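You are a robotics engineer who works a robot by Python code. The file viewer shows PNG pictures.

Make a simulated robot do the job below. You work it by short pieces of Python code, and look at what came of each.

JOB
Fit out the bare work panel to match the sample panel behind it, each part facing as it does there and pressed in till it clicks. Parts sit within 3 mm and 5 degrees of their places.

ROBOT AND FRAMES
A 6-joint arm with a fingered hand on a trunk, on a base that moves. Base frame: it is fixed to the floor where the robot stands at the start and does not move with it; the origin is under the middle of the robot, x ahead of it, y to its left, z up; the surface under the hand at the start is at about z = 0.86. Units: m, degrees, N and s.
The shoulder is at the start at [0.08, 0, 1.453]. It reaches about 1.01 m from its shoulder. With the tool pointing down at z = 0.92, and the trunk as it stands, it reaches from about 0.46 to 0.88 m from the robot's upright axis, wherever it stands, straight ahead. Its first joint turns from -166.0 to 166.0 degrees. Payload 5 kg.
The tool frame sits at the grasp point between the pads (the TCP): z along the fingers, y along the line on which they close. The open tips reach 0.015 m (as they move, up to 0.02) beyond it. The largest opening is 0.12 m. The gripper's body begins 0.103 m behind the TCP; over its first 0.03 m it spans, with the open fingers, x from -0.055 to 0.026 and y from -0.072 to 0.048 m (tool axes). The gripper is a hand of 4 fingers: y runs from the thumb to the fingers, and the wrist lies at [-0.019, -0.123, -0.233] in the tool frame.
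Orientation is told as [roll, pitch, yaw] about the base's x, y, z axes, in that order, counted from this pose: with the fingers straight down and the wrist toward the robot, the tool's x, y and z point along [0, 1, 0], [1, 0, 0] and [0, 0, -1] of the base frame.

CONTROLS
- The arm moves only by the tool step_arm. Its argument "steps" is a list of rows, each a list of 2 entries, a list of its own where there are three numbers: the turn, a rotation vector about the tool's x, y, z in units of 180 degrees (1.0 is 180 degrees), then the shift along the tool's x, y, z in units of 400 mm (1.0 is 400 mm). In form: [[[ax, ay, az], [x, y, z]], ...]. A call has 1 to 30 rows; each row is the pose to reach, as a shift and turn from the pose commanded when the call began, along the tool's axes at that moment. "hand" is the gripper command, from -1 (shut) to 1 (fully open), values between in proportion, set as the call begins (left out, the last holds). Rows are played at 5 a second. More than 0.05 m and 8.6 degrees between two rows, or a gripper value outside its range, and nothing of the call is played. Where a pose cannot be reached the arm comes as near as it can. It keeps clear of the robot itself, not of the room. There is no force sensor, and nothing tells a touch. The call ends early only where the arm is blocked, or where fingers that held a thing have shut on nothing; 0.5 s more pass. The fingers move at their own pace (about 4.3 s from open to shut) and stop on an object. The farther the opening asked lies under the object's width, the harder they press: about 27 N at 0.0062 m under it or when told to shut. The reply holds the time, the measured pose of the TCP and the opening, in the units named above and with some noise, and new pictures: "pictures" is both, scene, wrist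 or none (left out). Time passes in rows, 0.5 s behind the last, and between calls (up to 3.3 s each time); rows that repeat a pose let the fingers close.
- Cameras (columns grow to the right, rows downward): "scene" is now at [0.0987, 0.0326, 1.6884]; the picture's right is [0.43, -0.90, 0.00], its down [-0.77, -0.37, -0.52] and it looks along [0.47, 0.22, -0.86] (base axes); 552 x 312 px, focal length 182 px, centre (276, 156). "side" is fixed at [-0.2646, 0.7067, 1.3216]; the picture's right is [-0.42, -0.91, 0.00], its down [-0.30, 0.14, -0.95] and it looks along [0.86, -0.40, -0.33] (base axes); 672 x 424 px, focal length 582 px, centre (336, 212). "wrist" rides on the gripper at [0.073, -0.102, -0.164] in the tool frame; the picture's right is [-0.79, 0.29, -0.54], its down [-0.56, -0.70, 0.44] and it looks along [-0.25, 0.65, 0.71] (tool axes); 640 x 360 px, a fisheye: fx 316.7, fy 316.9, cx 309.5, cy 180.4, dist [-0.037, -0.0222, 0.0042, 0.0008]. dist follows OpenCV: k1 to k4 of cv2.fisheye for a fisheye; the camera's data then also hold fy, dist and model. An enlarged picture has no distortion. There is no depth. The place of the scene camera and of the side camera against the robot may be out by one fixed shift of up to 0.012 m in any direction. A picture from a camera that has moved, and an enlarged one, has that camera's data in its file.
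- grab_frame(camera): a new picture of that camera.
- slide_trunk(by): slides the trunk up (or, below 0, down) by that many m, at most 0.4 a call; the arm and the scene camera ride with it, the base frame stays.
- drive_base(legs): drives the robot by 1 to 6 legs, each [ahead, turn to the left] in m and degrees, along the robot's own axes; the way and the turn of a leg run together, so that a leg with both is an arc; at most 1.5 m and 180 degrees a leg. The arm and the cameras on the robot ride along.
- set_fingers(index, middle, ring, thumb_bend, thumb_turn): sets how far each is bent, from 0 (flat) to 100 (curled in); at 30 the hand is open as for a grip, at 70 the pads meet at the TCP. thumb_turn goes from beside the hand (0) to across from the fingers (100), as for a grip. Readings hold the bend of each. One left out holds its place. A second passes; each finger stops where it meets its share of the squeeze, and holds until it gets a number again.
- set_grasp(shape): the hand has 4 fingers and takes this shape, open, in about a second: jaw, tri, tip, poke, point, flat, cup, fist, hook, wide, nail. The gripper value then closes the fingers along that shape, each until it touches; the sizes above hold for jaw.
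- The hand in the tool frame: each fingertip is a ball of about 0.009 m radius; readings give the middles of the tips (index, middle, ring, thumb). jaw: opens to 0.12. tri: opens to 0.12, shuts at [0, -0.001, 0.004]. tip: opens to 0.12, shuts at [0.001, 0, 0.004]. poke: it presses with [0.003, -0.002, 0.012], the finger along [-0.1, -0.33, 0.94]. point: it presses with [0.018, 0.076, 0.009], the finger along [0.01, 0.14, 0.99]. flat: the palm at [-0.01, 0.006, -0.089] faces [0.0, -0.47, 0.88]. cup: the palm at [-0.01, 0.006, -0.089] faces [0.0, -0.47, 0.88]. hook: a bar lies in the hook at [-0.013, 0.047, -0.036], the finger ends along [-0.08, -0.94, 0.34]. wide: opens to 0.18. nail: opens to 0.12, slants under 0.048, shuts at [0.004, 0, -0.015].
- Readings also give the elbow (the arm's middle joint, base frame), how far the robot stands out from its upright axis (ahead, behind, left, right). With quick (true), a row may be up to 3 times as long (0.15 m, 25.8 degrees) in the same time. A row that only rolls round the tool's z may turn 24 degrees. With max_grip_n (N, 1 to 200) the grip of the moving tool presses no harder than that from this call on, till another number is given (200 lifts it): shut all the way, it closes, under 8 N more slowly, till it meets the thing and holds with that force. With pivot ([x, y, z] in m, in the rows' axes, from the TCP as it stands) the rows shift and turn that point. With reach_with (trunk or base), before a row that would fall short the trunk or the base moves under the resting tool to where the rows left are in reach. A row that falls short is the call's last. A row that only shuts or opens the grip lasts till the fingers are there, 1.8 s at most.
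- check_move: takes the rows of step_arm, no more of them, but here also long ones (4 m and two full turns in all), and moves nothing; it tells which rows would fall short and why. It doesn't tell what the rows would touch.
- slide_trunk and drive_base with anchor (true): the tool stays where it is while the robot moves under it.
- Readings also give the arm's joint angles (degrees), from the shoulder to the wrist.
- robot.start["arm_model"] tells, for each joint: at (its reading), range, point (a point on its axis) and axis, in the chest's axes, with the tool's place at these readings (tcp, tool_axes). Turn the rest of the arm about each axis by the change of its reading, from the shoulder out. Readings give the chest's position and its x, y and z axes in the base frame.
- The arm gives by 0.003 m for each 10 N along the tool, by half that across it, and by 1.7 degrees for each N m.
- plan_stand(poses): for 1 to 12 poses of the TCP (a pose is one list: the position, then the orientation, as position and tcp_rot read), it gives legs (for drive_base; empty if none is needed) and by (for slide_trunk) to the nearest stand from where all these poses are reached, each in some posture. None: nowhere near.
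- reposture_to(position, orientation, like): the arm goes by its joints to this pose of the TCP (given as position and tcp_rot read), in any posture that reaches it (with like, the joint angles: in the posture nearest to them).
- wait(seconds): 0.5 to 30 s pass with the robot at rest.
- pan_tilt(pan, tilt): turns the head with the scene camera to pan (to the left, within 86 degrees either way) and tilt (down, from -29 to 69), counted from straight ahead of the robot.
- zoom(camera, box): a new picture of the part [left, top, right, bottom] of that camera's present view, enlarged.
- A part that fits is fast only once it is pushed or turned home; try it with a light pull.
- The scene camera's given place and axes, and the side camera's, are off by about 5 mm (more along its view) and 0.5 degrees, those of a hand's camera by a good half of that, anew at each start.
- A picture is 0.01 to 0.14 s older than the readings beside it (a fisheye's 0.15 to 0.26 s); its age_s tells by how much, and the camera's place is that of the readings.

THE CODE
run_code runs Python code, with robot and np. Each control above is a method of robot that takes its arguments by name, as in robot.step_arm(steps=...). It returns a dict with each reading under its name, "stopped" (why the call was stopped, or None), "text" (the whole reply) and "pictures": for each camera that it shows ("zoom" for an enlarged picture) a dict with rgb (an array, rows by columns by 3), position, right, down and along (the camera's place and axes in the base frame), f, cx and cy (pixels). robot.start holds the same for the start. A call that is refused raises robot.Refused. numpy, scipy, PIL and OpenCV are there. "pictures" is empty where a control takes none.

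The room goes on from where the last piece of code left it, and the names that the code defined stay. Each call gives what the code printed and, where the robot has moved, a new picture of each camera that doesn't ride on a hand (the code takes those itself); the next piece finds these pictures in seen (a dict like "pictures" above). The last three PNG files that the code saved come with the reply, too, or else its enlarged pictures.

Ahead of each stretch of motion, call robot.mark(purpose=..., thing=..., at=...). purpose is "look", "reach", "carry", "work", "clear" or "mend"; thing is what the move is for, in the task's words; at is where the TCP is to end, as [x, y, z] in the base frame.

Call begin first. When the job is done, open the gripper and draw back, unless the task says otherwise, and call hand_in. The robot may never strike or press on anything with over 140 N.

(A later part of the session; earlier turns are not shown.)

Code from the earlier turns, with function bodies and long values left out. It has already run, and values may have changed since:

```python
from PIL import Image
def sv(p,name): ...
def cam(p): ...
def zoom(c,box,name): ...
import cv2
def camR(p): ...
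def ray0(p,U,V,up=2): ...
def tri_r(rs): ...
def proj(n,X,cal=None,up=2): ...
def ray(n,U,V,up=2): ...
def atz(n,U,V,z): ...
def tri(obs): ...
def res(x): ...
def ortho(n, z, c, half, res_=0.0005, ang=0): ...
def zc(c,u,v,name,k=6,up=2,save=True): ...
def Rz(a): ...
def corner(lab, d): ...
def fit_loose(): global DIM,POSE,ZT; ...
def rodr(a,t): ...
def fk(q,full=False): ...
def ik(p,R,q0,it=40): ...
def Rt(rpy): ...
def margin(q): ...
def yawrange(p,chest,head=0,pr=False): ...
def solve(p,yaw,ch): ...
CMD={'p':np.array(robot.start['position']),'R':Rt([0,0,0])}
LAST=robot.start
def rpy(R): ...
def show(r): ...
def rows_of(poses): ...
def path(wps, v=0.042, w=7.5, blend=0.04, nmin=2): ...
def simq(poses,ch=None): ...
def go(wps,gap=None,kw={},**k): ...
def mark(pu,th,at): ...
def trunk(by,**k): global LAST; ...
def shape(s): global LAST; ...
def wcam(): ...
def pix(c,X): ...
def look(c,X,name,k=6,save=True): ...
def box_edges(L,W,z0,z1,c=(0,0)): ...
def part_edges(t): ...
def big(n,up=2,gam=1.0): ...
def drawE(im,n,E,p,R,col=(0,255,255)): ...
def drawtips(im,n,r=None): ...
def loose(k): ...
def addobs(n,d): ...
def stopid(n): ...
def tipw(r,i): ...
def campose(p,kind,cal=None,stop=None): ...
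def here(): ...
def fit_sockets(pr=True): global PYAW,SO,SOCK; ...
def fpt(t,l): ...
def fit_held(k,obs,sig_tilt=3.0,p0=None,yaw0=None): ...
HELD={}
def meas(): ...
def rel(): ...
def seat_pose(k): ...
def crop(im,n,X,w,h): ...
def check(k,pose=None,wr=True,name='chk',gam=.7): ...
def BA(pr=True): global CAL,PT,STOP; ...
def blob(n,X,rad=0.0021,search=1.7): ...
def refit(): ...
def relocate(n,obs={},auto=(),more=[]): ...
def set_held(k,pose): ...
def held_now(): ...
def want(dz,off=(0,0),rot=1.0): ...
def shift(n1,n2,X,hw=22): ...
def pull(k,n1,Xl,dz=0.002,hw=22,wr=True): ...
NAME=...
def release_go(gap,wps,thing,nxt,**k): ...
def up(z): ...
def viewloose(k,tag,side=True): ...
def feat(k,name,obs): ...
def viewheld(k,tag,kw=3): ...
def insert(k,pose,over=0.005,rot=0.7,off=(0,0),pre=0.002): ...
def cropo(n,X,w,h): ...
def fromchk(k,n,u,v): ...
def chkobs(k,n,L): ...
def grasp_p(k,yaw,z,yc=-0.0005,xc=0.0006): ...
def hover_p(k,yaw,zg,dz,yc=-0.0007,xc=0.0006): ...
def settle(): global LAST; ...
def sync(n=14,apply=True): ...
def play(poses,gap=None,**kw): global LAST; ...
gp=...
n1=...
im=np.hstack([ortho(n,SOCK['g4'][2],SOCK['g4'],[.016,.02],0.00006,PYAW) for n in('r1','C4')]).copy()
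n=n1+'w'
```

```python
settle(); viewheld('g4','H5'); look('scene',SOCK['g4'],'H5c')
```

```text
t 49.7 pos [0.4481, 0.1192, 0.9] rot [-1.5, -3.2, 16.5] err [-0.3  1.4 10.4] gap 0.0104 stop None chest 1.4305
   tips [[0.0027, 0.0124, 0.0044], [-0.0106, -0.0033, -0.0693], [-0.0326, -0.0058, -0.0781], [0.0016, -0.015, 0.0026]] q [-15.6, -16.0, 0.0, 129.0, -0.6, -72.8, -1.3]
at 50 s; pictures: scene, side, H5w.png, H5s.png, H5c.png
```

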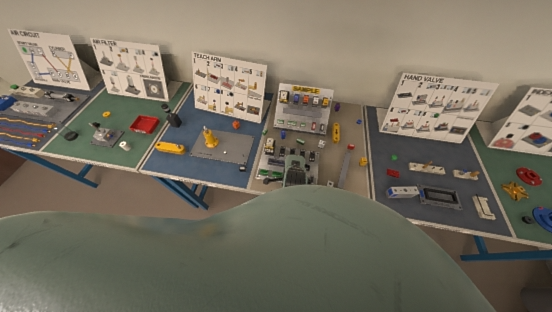

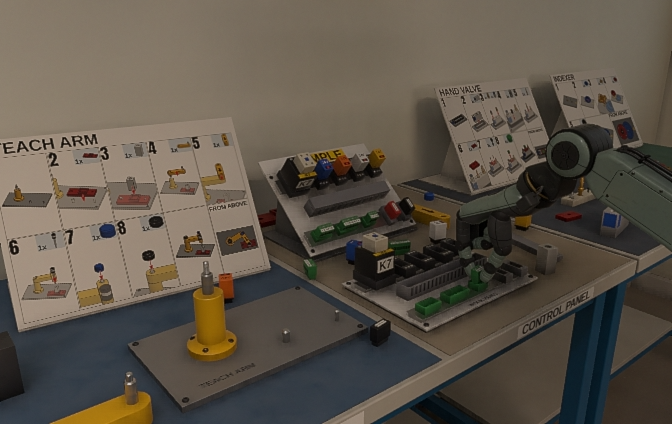

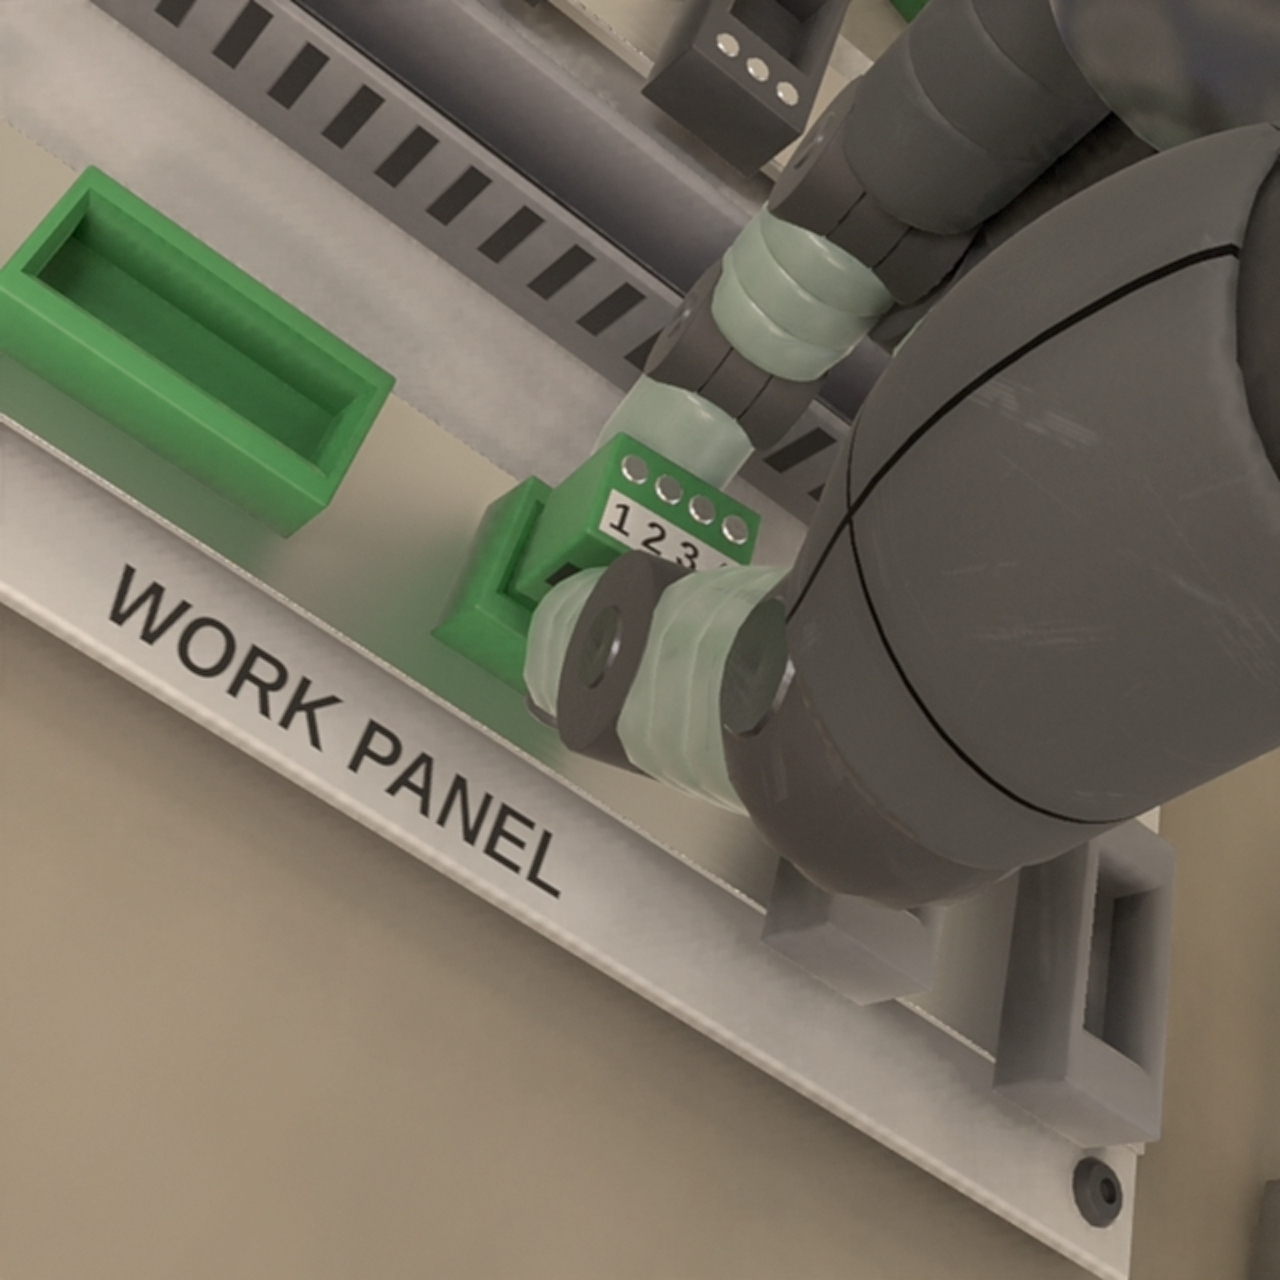

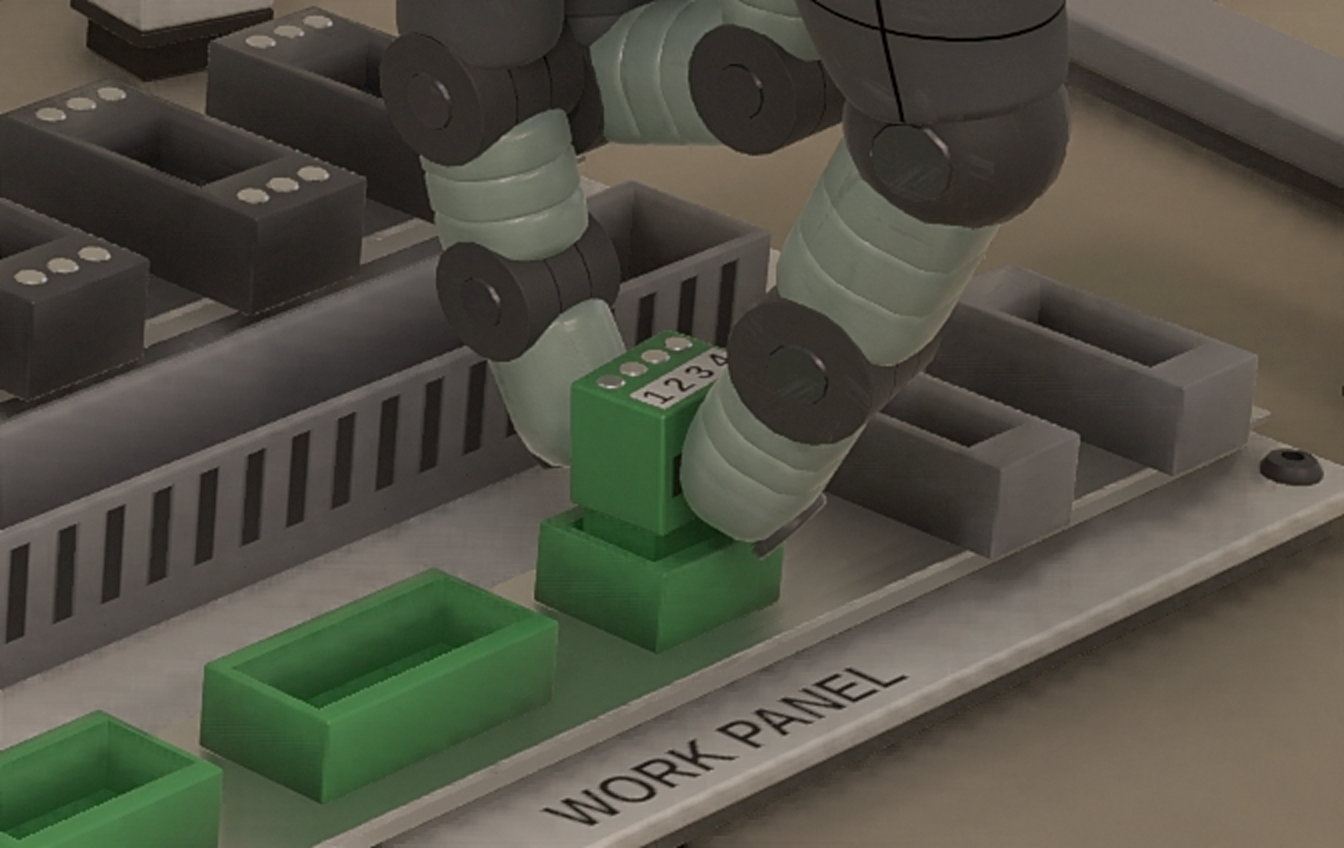

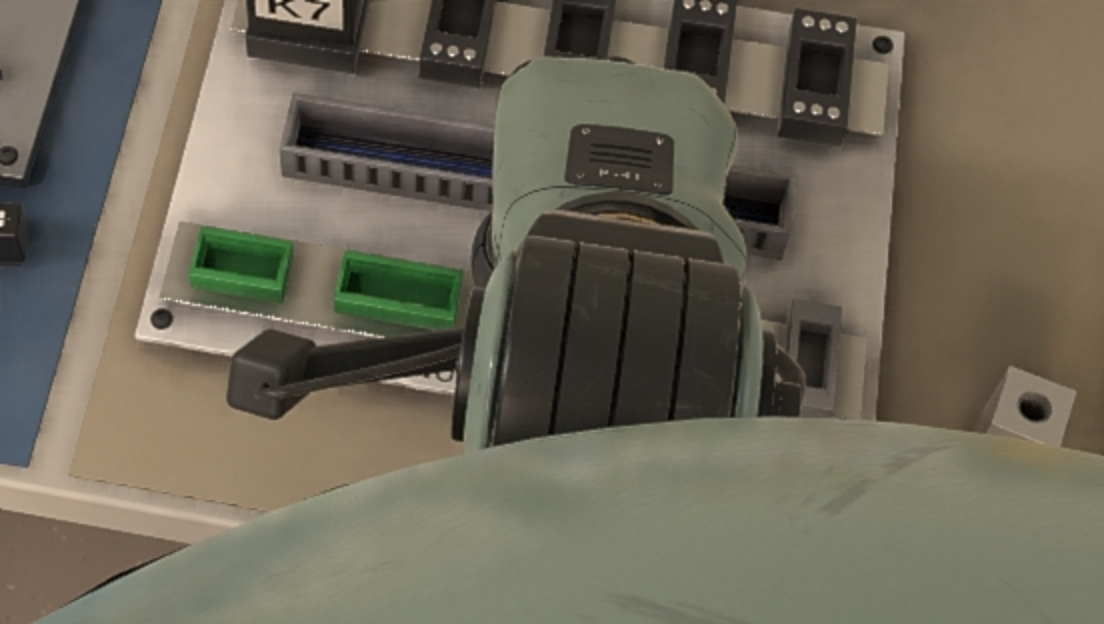

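```python
n='H5w'; s='H5s'
relocate(n,{'s2f':(757,69),'_g8BL':(91,166),'_g8BR':(397,381),'_g8FR':(326,510),'_g4BL':(532,475),'FR':(1108,1190)})
gp2=fit_held('g4',[(n,'d1',635,468),(n,'d2',668,489),(n,'d3',702,509),(n,'d4',735,528),(n,'lBL',613,489),(n,'lFL',599,529),(s,'d1',610,382),(s,'d2',633,369),(s,'d3',656,357),(s,'d4',678,344),(s,'lBL',629,396),(s,'lFL',662,410),(s,'bFL',660,537),(s,'bBL',570,500),(s,'tBL',571,383),(n,'tBL',621,430)],sig_tilt=10)
print(LAST['text'])
```

```text
reloc H5w ['s2f', '_g8BL', '_g8BR', '_g8FR', '_g4BL', 'FR'] [-0.53  0.78  1.99] [-1.   0.   0.4  0.1  0.9 -0.1  0.4 -0.4  0.3  0.  -0.4  0.3]
g4 foot vs socket (back,left,up) mm [-0.04 -0.2  -2.58] rot [-4.64  1.15  1.21] sd [0.28 0.3  0.14 0.6  0.54 0.54]
   res [ 0  1  1  1  0  1  0  3 -1  1 -1  0 -1 -2 -1  0 -1 -1 -1  0 -2 -1  0  0  1 -1 -1  0 -1  0 -1  2]
t: 49.7
position: [0.4481, 0.1192, 0.9]
tcp_rot: [-1.5, -3.2, 16.5]
finger_gap: 0.0104
shape: tip
bend: [67.0, 100.0, 100.0, 66.0, 100.0]
fingertips: [[0.0027, 0.0124, 0.0044], [-0.0106, -0.0033, -0.0693], [-0.0326, -0.0058, -0.0781], [0.0016, -0.015, 0.0026]]
joint angles: [-15.6, -16.0, 0.0, 129.0, -0.6, -72.8, -1.3]
elbow: [0.0058, -0.0215, 1.0276]
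trunk travel left (down, up): [-0.709, 0.131]
robot x, y, heading: [-0.0015, 0.0012, -0.0]
stands out: [0.499, 0.296, 0.338, 0.338]
chest position: [-0.0036, 0.0002, 1.4305]
chest axes: [[1.0, 0.0001, 0.0019], [-0.0001, 1.0, 0.0], [-0.0019, 0.0, 1.0]]
head pan, tilt: [25.4, 58.9]
at 50 s; pictures: none, as the robot has not moved
```

```python
pe=CMD['p']+[0.0007,0.0008,0.0098]; Re=Rt(rpy(CMD['R'])+[-0.25,-0.75,0.2])
HELD.update(k='g4',p=Re.T@(gp2[0]-pe),R=Re.T@gp2[1])
w=want(-0.0012,rot=1.0); print(w)
mark('mend',NAME['g4'],w[0])
mid=(np.r_[CMD['p'][:2]*.7+w[0][:2]*.3,pe[2]],CMD['R'])
play([(CMD['p']+[0,0,.005],CMD['R']),mid,((mid[0]+w[0])/2,Rt((rpy(CMD['R'])+w[1])/2)),(w[0],Rt(w[1]))])
settle(); viewheld('g4','H6')
```

```text
(array([0.4491, 0.1171, 0.9007]), array([ 2.8481, -4.536 , 15.0742]))
would fall short: row 4 (row 4: the arm would meet the robot's body; short by 0.001 m and 3.0 degrees; the last pose is in reach with the trunk moved by -0.05 m; with reach_with the robot looks for a place from which the rows are in reach)
fingertips at the last pose, as now bent (base frame): [[0.461, 0.124, 0.897], [0.444, 0.101, 0.969], [0.448, 0.079, 0.977], [0.434, 0.114, 0.897]]
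Traceback (most recent call last):
  File "code52", line 7, in <module>
    play([(CMD['p']+[0,0,.005],CMD['R']),mid,((mid[0]+w[0])/2,Rt((rpy(CMD['R'])+w[1])/2)),(w[0],Rt(w[1]))])
    ~~~~^^^^^^^^^^^^^^^^^^^^^^^^^^^^^^^^^^^^^^^^^^^^^^^^^^^^^^^^^^^^^^^^^^^^^^^^^^^^^^^^^^^^^^^^^^^^^^^^^^^
  File "code46", line 15, in play
    if 'every row is in reach' not in c: print(c['text']); raise RuntimeError('not played')
                                                           ^^^^^^^^^^^^^^^^^^^^^^^^^^^^^^^^
RuntimeError: not played
at 50 s; pictures: scene, side
```

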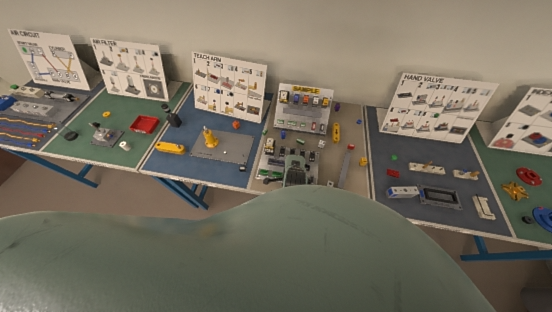

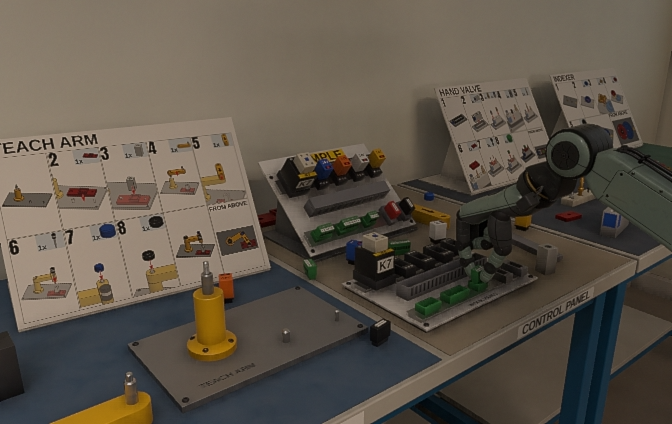

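```python
def want_r(dz,a,off=(0,0)):
    R=Rt(a); return SOCK[HELD['k']]+Rz(PYAW)@np.r_[off,0]+[0,0,dz]-R@HELD['p'],np.array(a)
w=want_r(-0.0012,[2.7,-2.6,15.3]); print(w)
print(robot.check_move(steps=rows_of([(w[0]-[0,0,.014],Rt(w[1]))]))['text'])
mark('mend',NAME['g4'],w[0])
mid=(np.r_[CMD['p'][:2]*.7+w[0][:2]*.3,pe[2]],CMD['R'])
play([(CMD['p']+[0,0,.005],CMD['R']),mid,((mid[0]+w[0])/2,Rt((rpy(CMD['R'])+w[1])/2)),(w[0],Rt(w[1]))])
settle(); viewheld('g4','H6')
```

```text
(array([0.4497, 0.1173, 0.9007]), array([ 2.7, -2.6, 15.3]))
every row is in reach
fingertips at the last pose, as now bent (base frame): [[0.461, 0.124, 0.883], [0.447, 0.102, 0.955], [0.451, 0.08, 0.963], [0.435, 0.115, 0.883]]
t 51.0 pos [0.4494, 0.1172, 0.9011] rot [2.7, -2.4, 15.1] err [-0.3 -0.1  0.4] gap 0.0099 stop None chest 1.4312
   tips [[0.0027, 0.0124, 0.0044], [-0.0106, -0.0033, -0.0693], [-0.0326, -0.0058, -0.0781], [0.0016, -0.015, 0.0026]] q [-12.1, -15.8, 0.0, 129.1, 4.2, -74.0, -1.7]
t 51.5 pos [0.4494, 0.1172, 0.901] rot [2.7, -2.4, 15.1] err [-0.3 -0.1  0.3] gap 0.0099 stop None chest 1.4312
   tips [[0.0027, 0.0124, 0.0044], [-0.0106, -0.0033, -0.0693], [-0.0326, -0.0058, -0.0781], [0.0016, -0.015, 0.0026]] q [-12.2, -15.7, 0.0, 129.1, 4.2, -74.0, -1.7]
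at 51 s; pictures: scene, side, H6w.png, H6s.png
```

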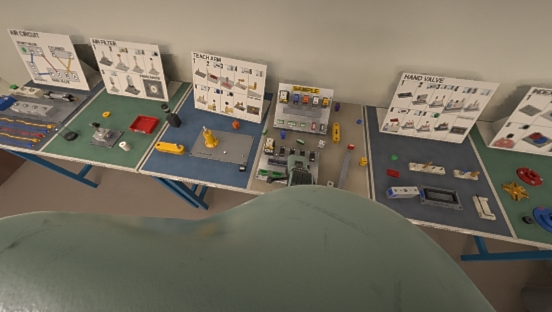

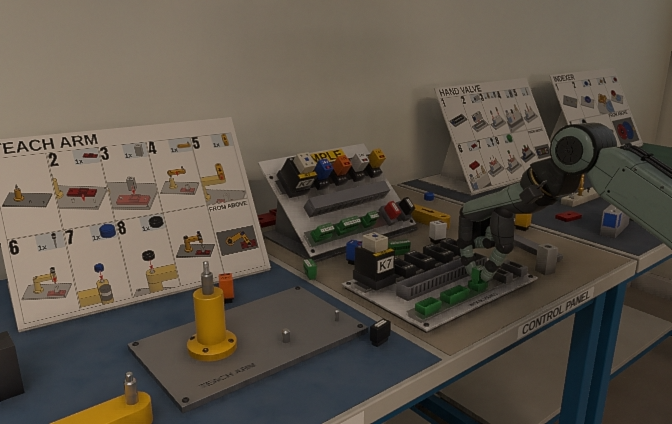

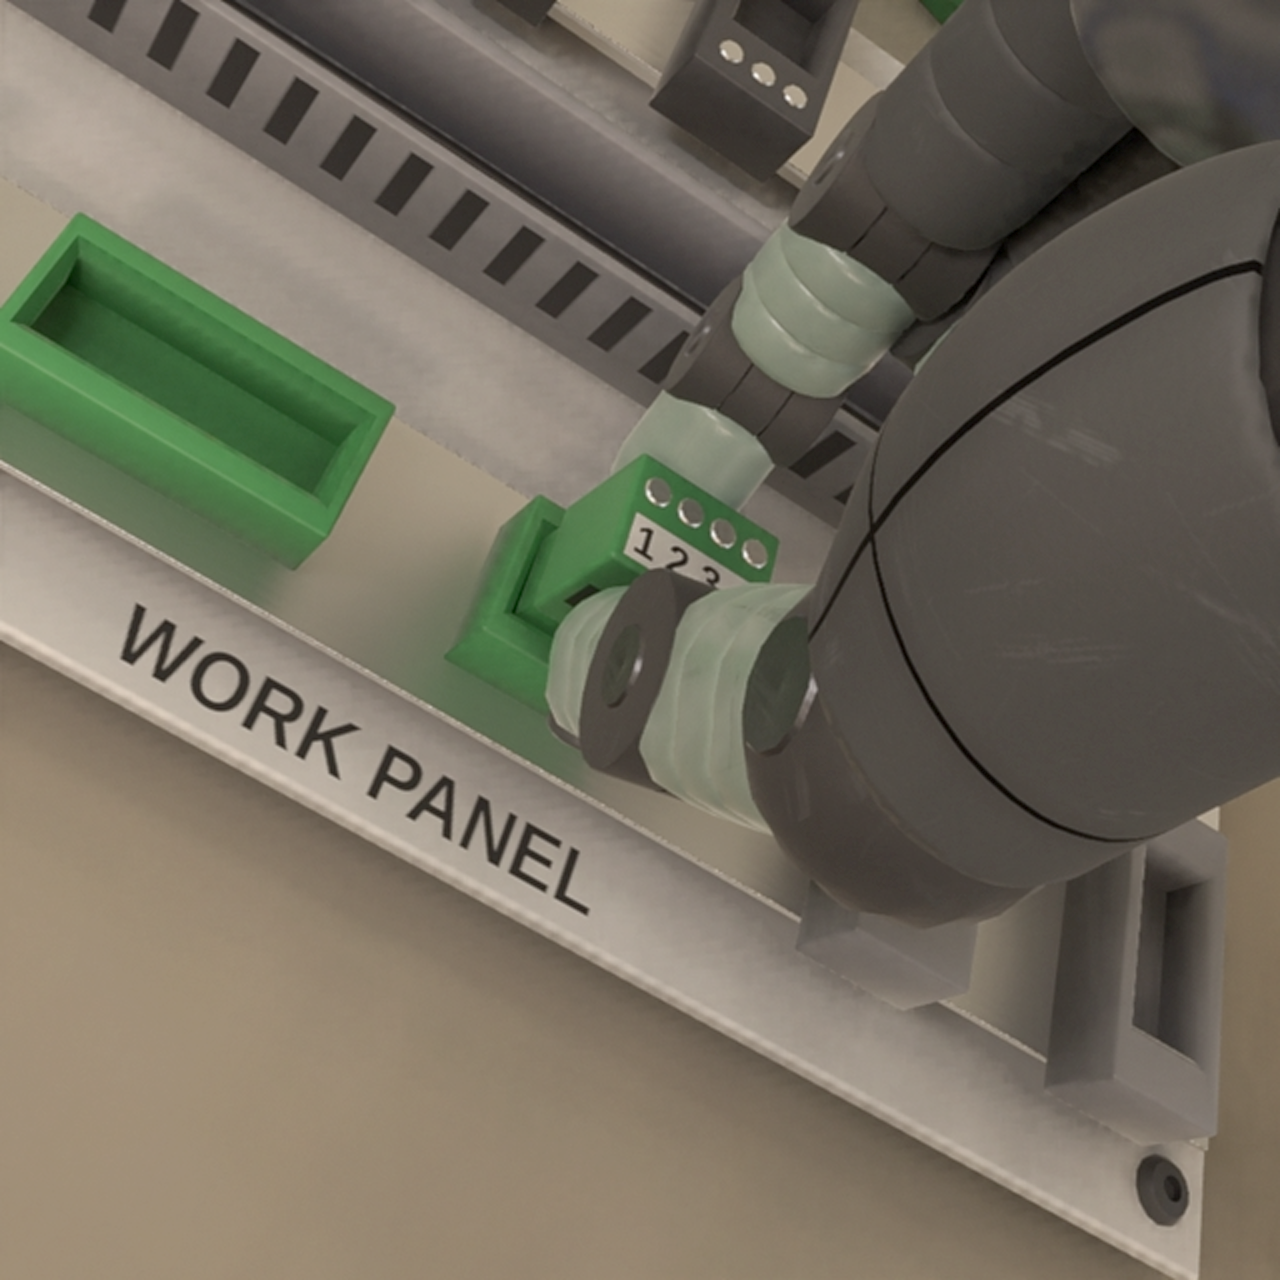

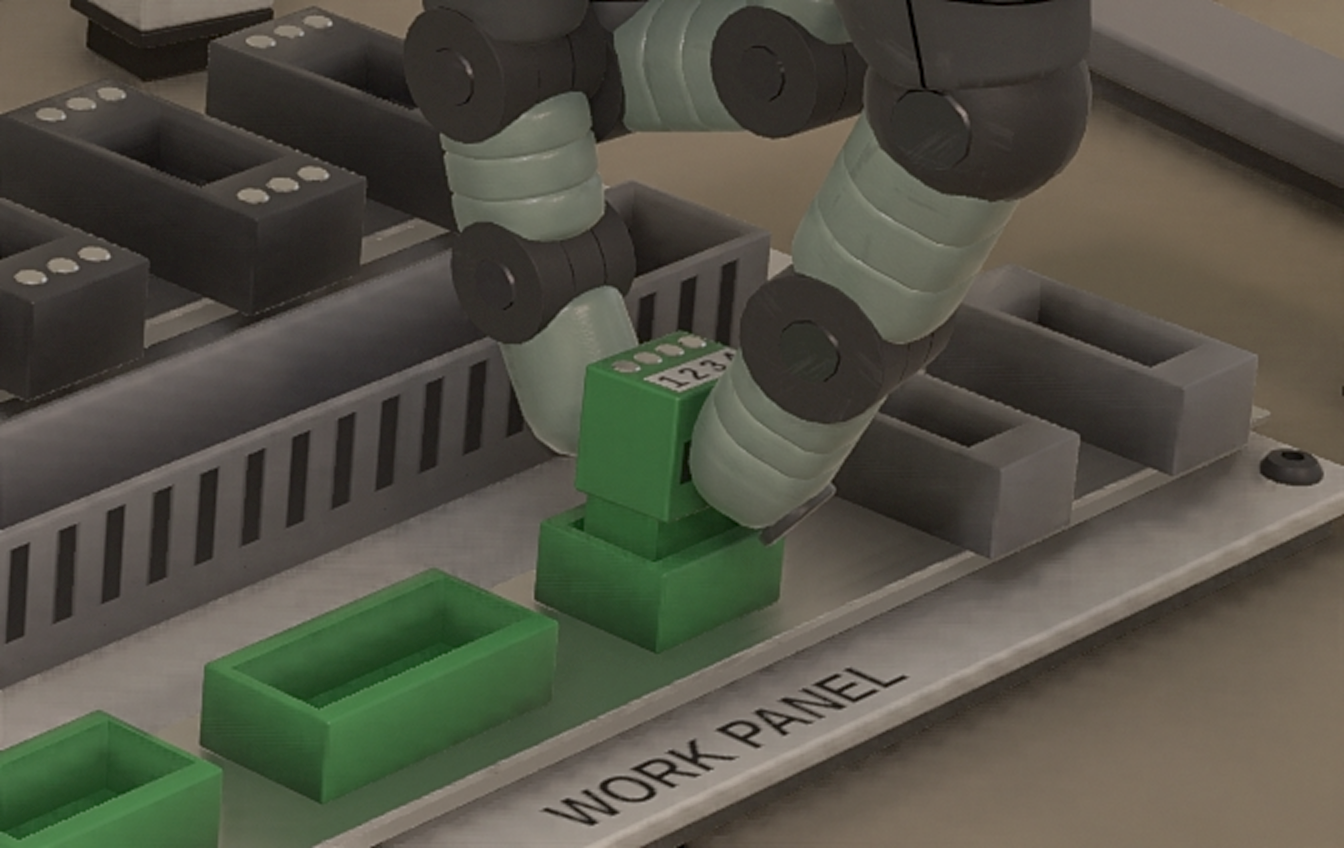

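```python
n='H6w'; s='H6s'
relocate(n,{'s2f':(763,74),'_g8BL':(79,211),'_g8BR':(397,407),'_g8FR':(327,538),'_g4BL':(539,494),'FR':(1173,1189)})
gp2=fit_held('g4',[(n,'d1',658,492),(n,'d2',691,513),(n,'d3',723,533),(n,'d4',755,553),(n,'lBL',638,512),(n,'lFL',623,553),(s,'d1',625,367),(s,'d2',648,359),(s,'d3',670,350),(s,'d4',692,342),(s,'lBL',643,380),(s,'lFL',676,394),(s,'bFL',667,523),(s,'bBL',575,486),(s,'tBL',586,366),(n,'tBL',645,454)],sig_tilt=10)
```

```text
reloc H6w ['s2f', '_g8BL', '_g8BR', '_g8FR', '_g4BL', 'FR'] [-0.49 -0.13  3.28] [-1.   0.2  0.7  0.3  0.9 -0.3 -0.  -0.4  0.1 -0.4 -0.2  0.3]
g4 foot vs socket (back,left,up) mm [-0.01 -0.58 -2.46] rot [2.25 1.27 0.99] sd [0.26 0.29 0.13 0.57 0.53 0.49]
   res [ 1 -1  1 -1  1  0  1  1 -1  1 -1  0  0 -1 -1  0  0  0  0  0  0 -1  2  0  0  0  0  2  0  1 -1 -1]
at 51 s; pictures: none, as the robot has not moved
```

```python
set_held('g4',gp2)
a=[1.4,-2.6,14.6]
w1=want_r(-0.0035,a,off=(-0.0002,-0.0003)); w2=want_r(-0.0076-0.005,a,off=(-0.0005,-0.0001))
mark('work',NAME['g4'],w2[0])
play([(w1[0]+(w2[0]-w1[0])*i/4,Rt(a)) for i in range(5)])
n1=check('g4'); print(LAST['chest axes'])
```

```text
t 52.9 pos [0.4479, 0.1177, 0.8965] rot [1.4, -2.8, 14.3] err [-1.1 -0.4  5.9] gap 0.0099 stop None chest 1.43
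   tips [[0.0027, 0.0124, 0.0044], [-0.0106, -0.0033, -0.0693], [-0.0326, -0.0058, -0.0781], [0.0016, -0.015, 0.0026]] q [-13.7, -16.2, 0.0, 128.6, 1.7, -72.5, -0.2]
[[1.0, 0.0, 0.001], [0.0, 1.0, 0.0002], [-0.001, -0.0002, 1.0]]
at 53 s; pictures: scene, side, chk.png
```

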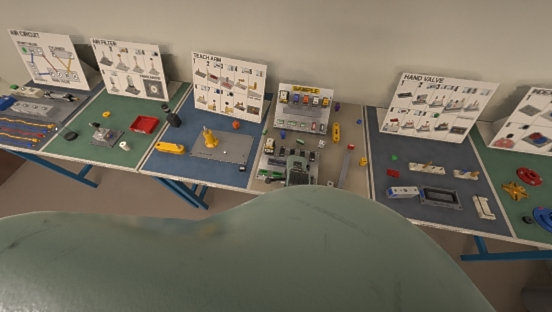

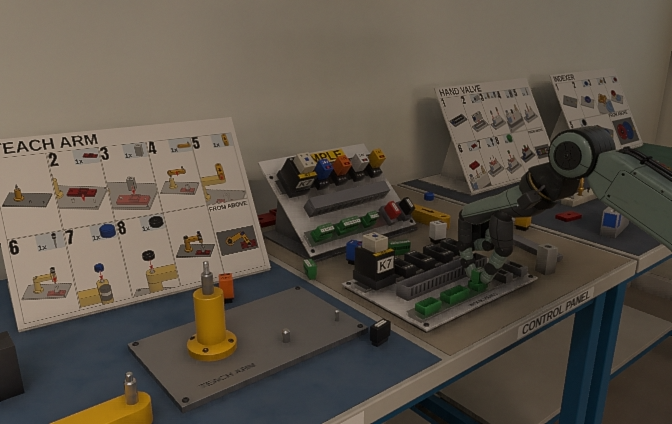

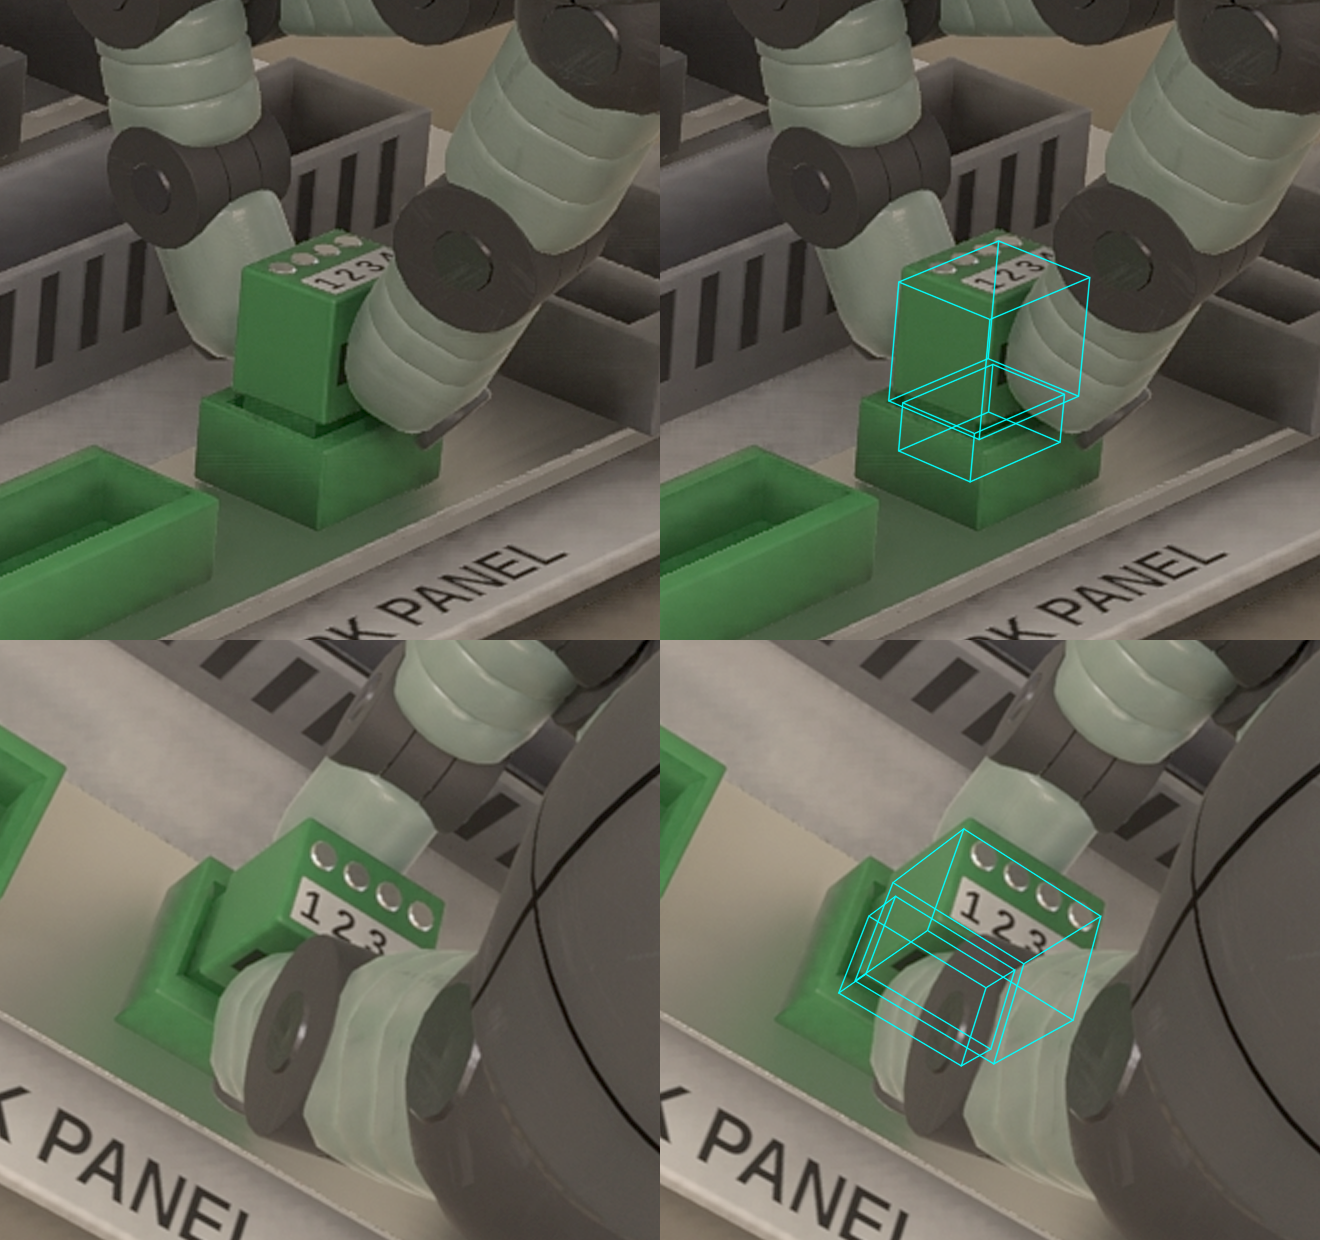

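```python
zc('side',362,222,'sa',k=12,save=False); Image.fromarray(big('sa',gam=.7)).save('sa.png')
look('side',SOCK['g4']+[0,0,.008],'sb',k=12,save=False); Image.fromarray(big('sb',gam=.7)).save('sb.png')
```

```text
at 53 s; pictures: sa.png, sb.png
```

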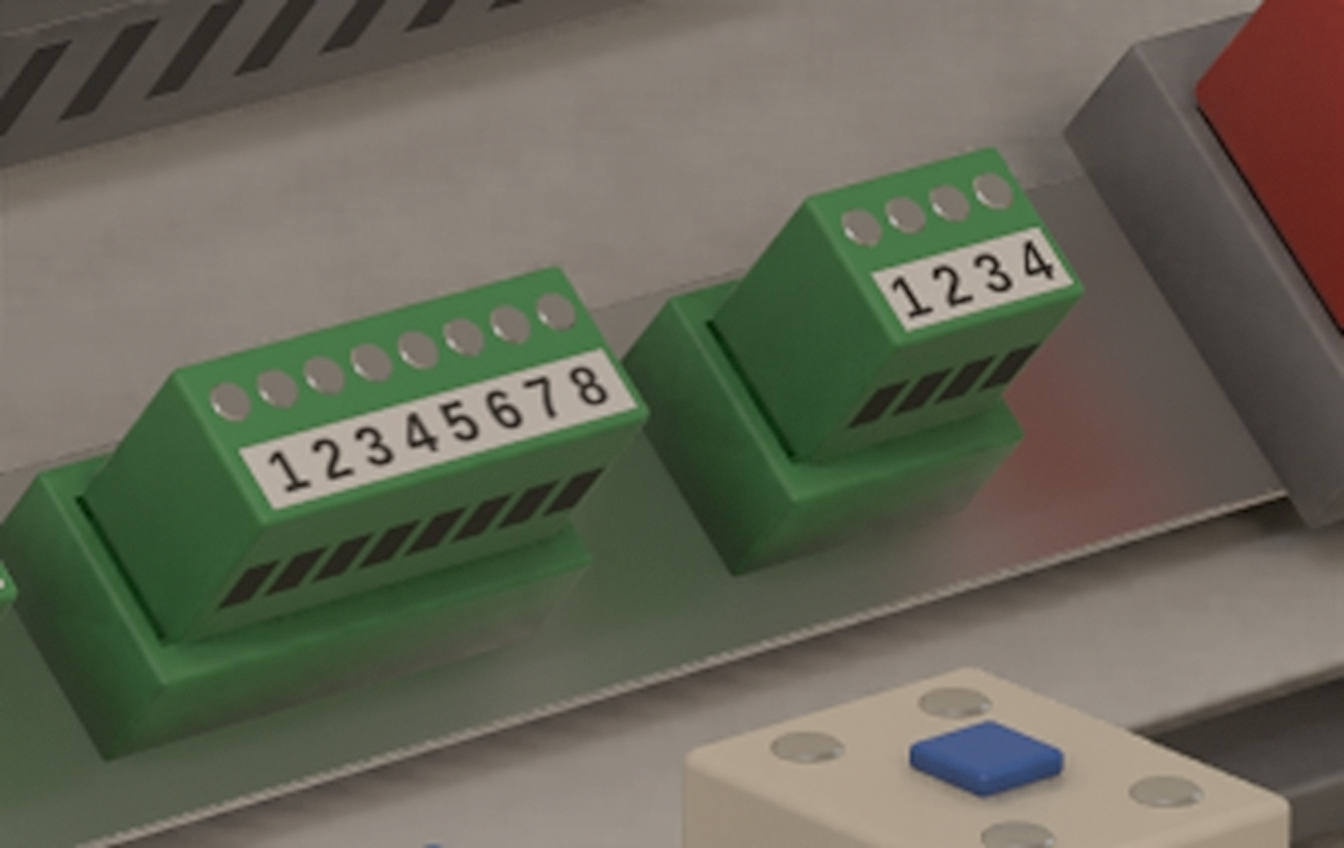

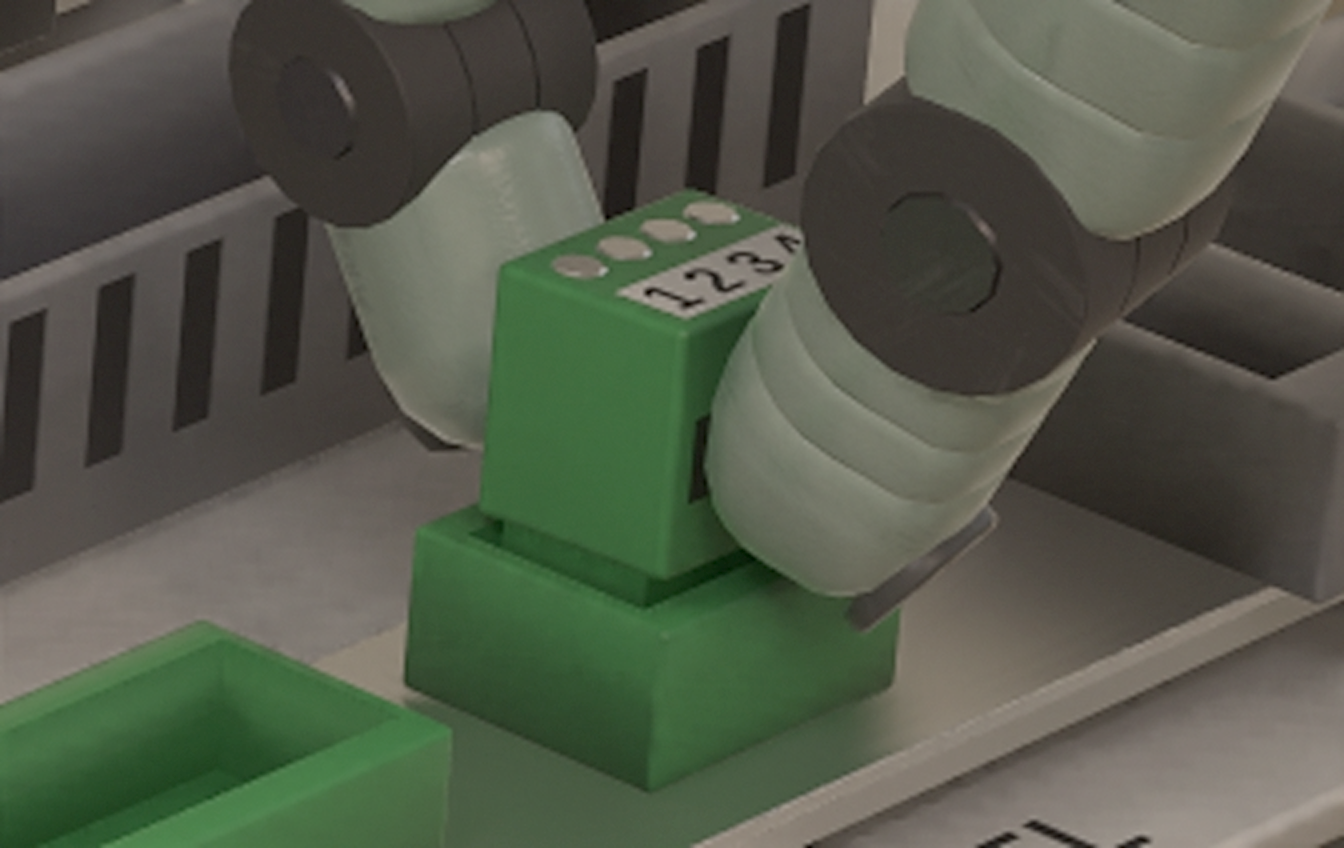

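```python
def more(k,d,lat=(0,0),**kw):
    t=CMD['p']+Rz(PYAW)@np.r_[lat,-d]; mark('work',NAME[k],t); p=CMD['p']
    play([(p+(t-p)*f,CMD['R']) for f in(0.5,1)],**kw); print(LAST['chest axes'][0]); return check(k)
n1=more('g4',0.004)
```

```text
would fall short: row 2 (row 2: the arm would meet the robot's body; short by 0.003 m and 0.0 degrees; the last pose is in reach with the trunk moved by -0.05 m; with reach_with the robot looks for a place from which the rows are in reach)
fingertips at the last pose, as now bent (base frame): [[0.461, 0.124, 0.883], [0.446, 0.104, 0.955], [0.449, 0.082, 0.964], [0.434, 0.115, 0.883]]
Traceback (most recent call last):
  File "code57", line 5, in <module>
    n1=more('g4',0.004)
  File "code57", line 4, in more
    play([(p+(t-p)*f,CMD['R']) for f in(0.5,1)],**kw); print(LAST['chest axes'][0]); return check(k)
    ~~~~^^^^^^^^^^^^^^^^^^^^^^^^^^^^^^^^^^^^^^^^^^^^^
  File "code46", line 15, in play
    if 'every row is in reach' not in c: print(c['text']); raise RuntimeError('not played')
                                                           ^^^^^^^^^^^^^^^^^^^^^^^^^^^^^^^^
RuntimeError: not played
at 53 s; pictures: scene, side
```

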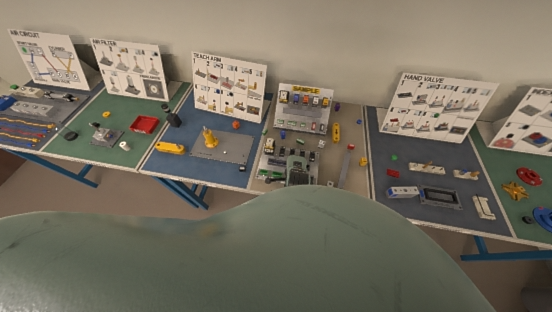

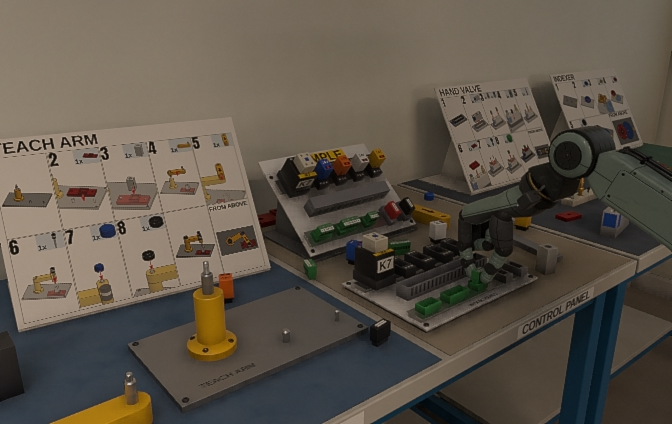

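```python
t=CMD['p']+[0,0.0002,-0.004]; p=CMD['p']; mark('work',NAME['g4'],t)
play([(p+(t-p)*0.5,Rt([1.2,-2.2,14.5])),(t,Rt([1.1,-2.0,14.5]))]); print(LAST['chest axes'][0]); n1=check('g4')
```

```text
t 53.5 pos [0.4486, 0.1191, 0.8947] rot [1.3, -2.3, 14.5] err [-0.4  0.8  8.1] gap 0.01 stop None chest 1.4304
   tips [[0.0027, 0.0124, 0.0044], [-0.0106, -0.0033, -0.0693], [-0.0326, -0.0058, -0.0781], [0.0016, -0.015, 0.0026]] q [-14.1, -15.7, 0.0, 128.1, 1.2, -73.1, 0.2]
[1.0, 0.0, 0.0019]
at 53 s; pictures: scene, side, chk.png
```

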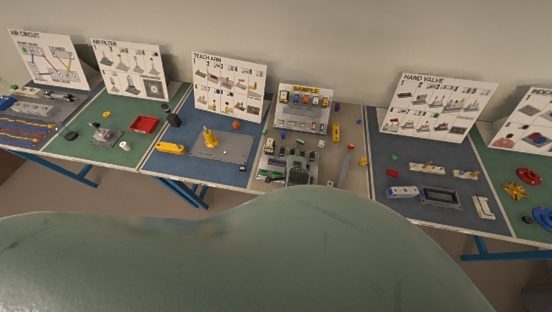

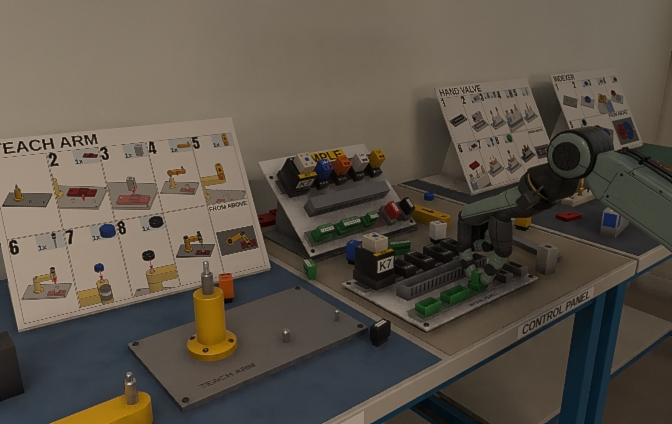

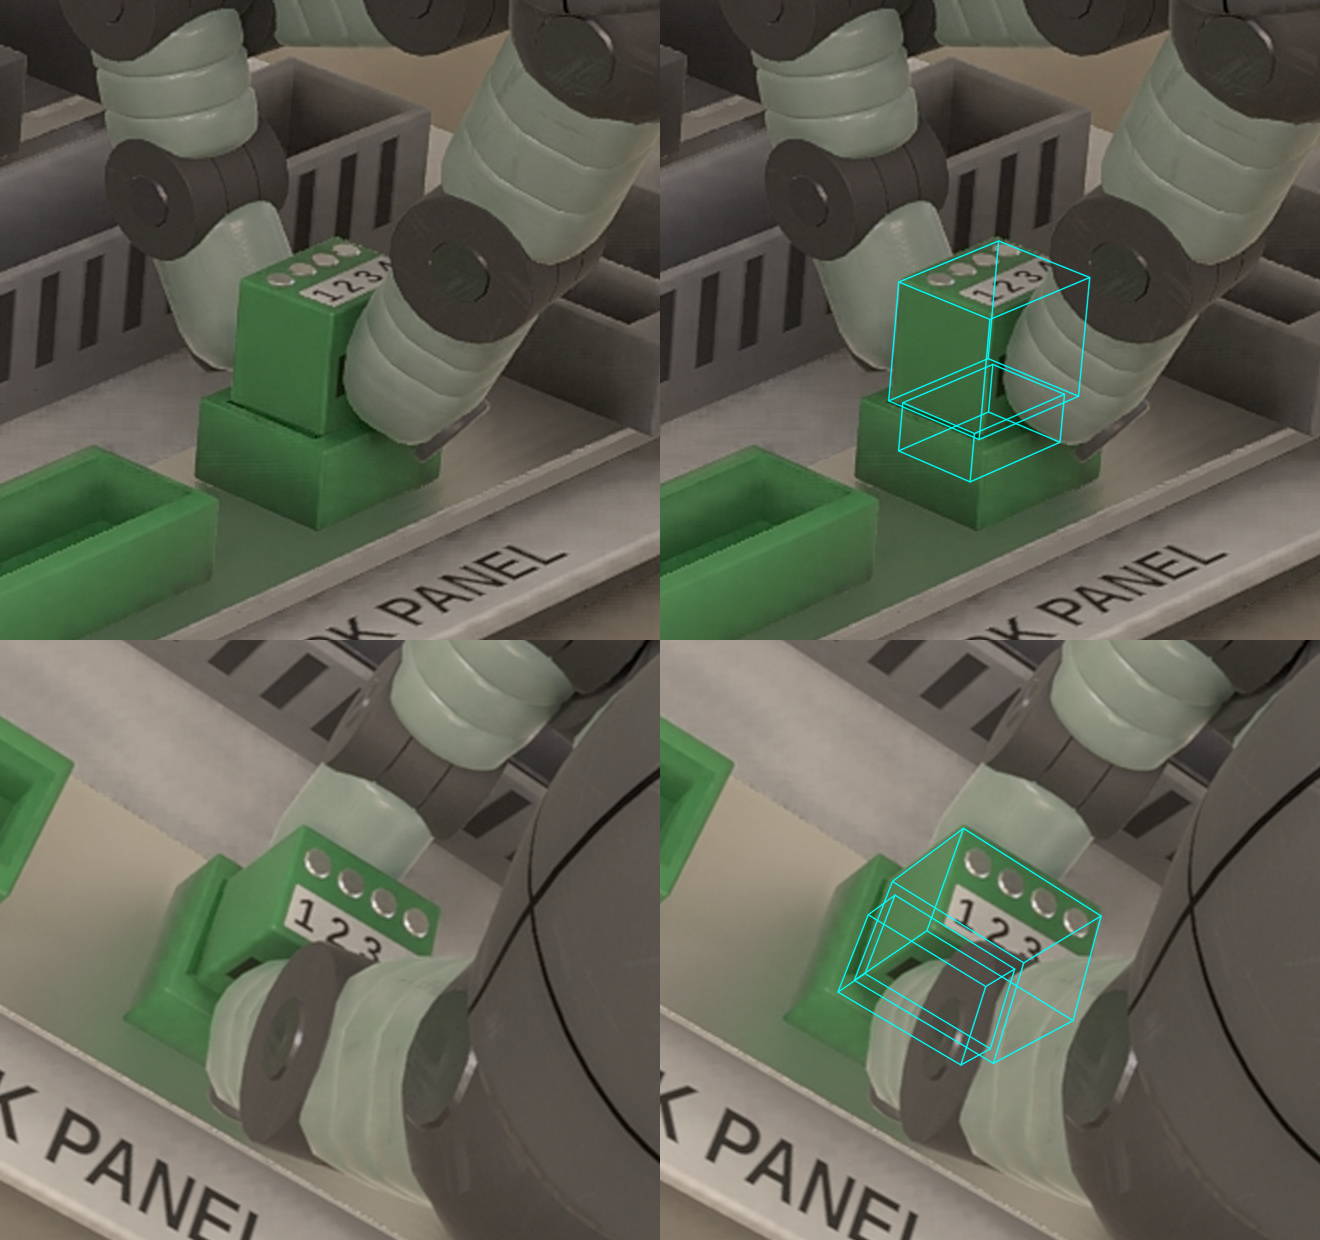

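```python
n2=pull('g4',n1,[0,.004,.026],dz=0.002,hw=14,wr=False); print(LAST['chest axes'][0])
```

```text
t 54.6 pos [0.4483, 0.1185, 0.8966] rot [1.1, -1.8, 14.4] err [-0.7  0.2 -1.1] gap 0.0094 stop None chest 1.4306
   tips [[0.0027, 0.0124, 0.0044], [-0.0106, -0.0033, -0.0693], [-0.0326, -0.0058, -0.0781], [0.0016, -0.015, 0.0026]] q [-14.1, -15.6, 0.0, 128.7, 1.1, -74.2, 0.2]
  moved right -0.08 up -0.00 mm (match 0.98)
[1.0, 0.0, -0.0002]
at 55 s; pictures: scene, side, chk.png
```

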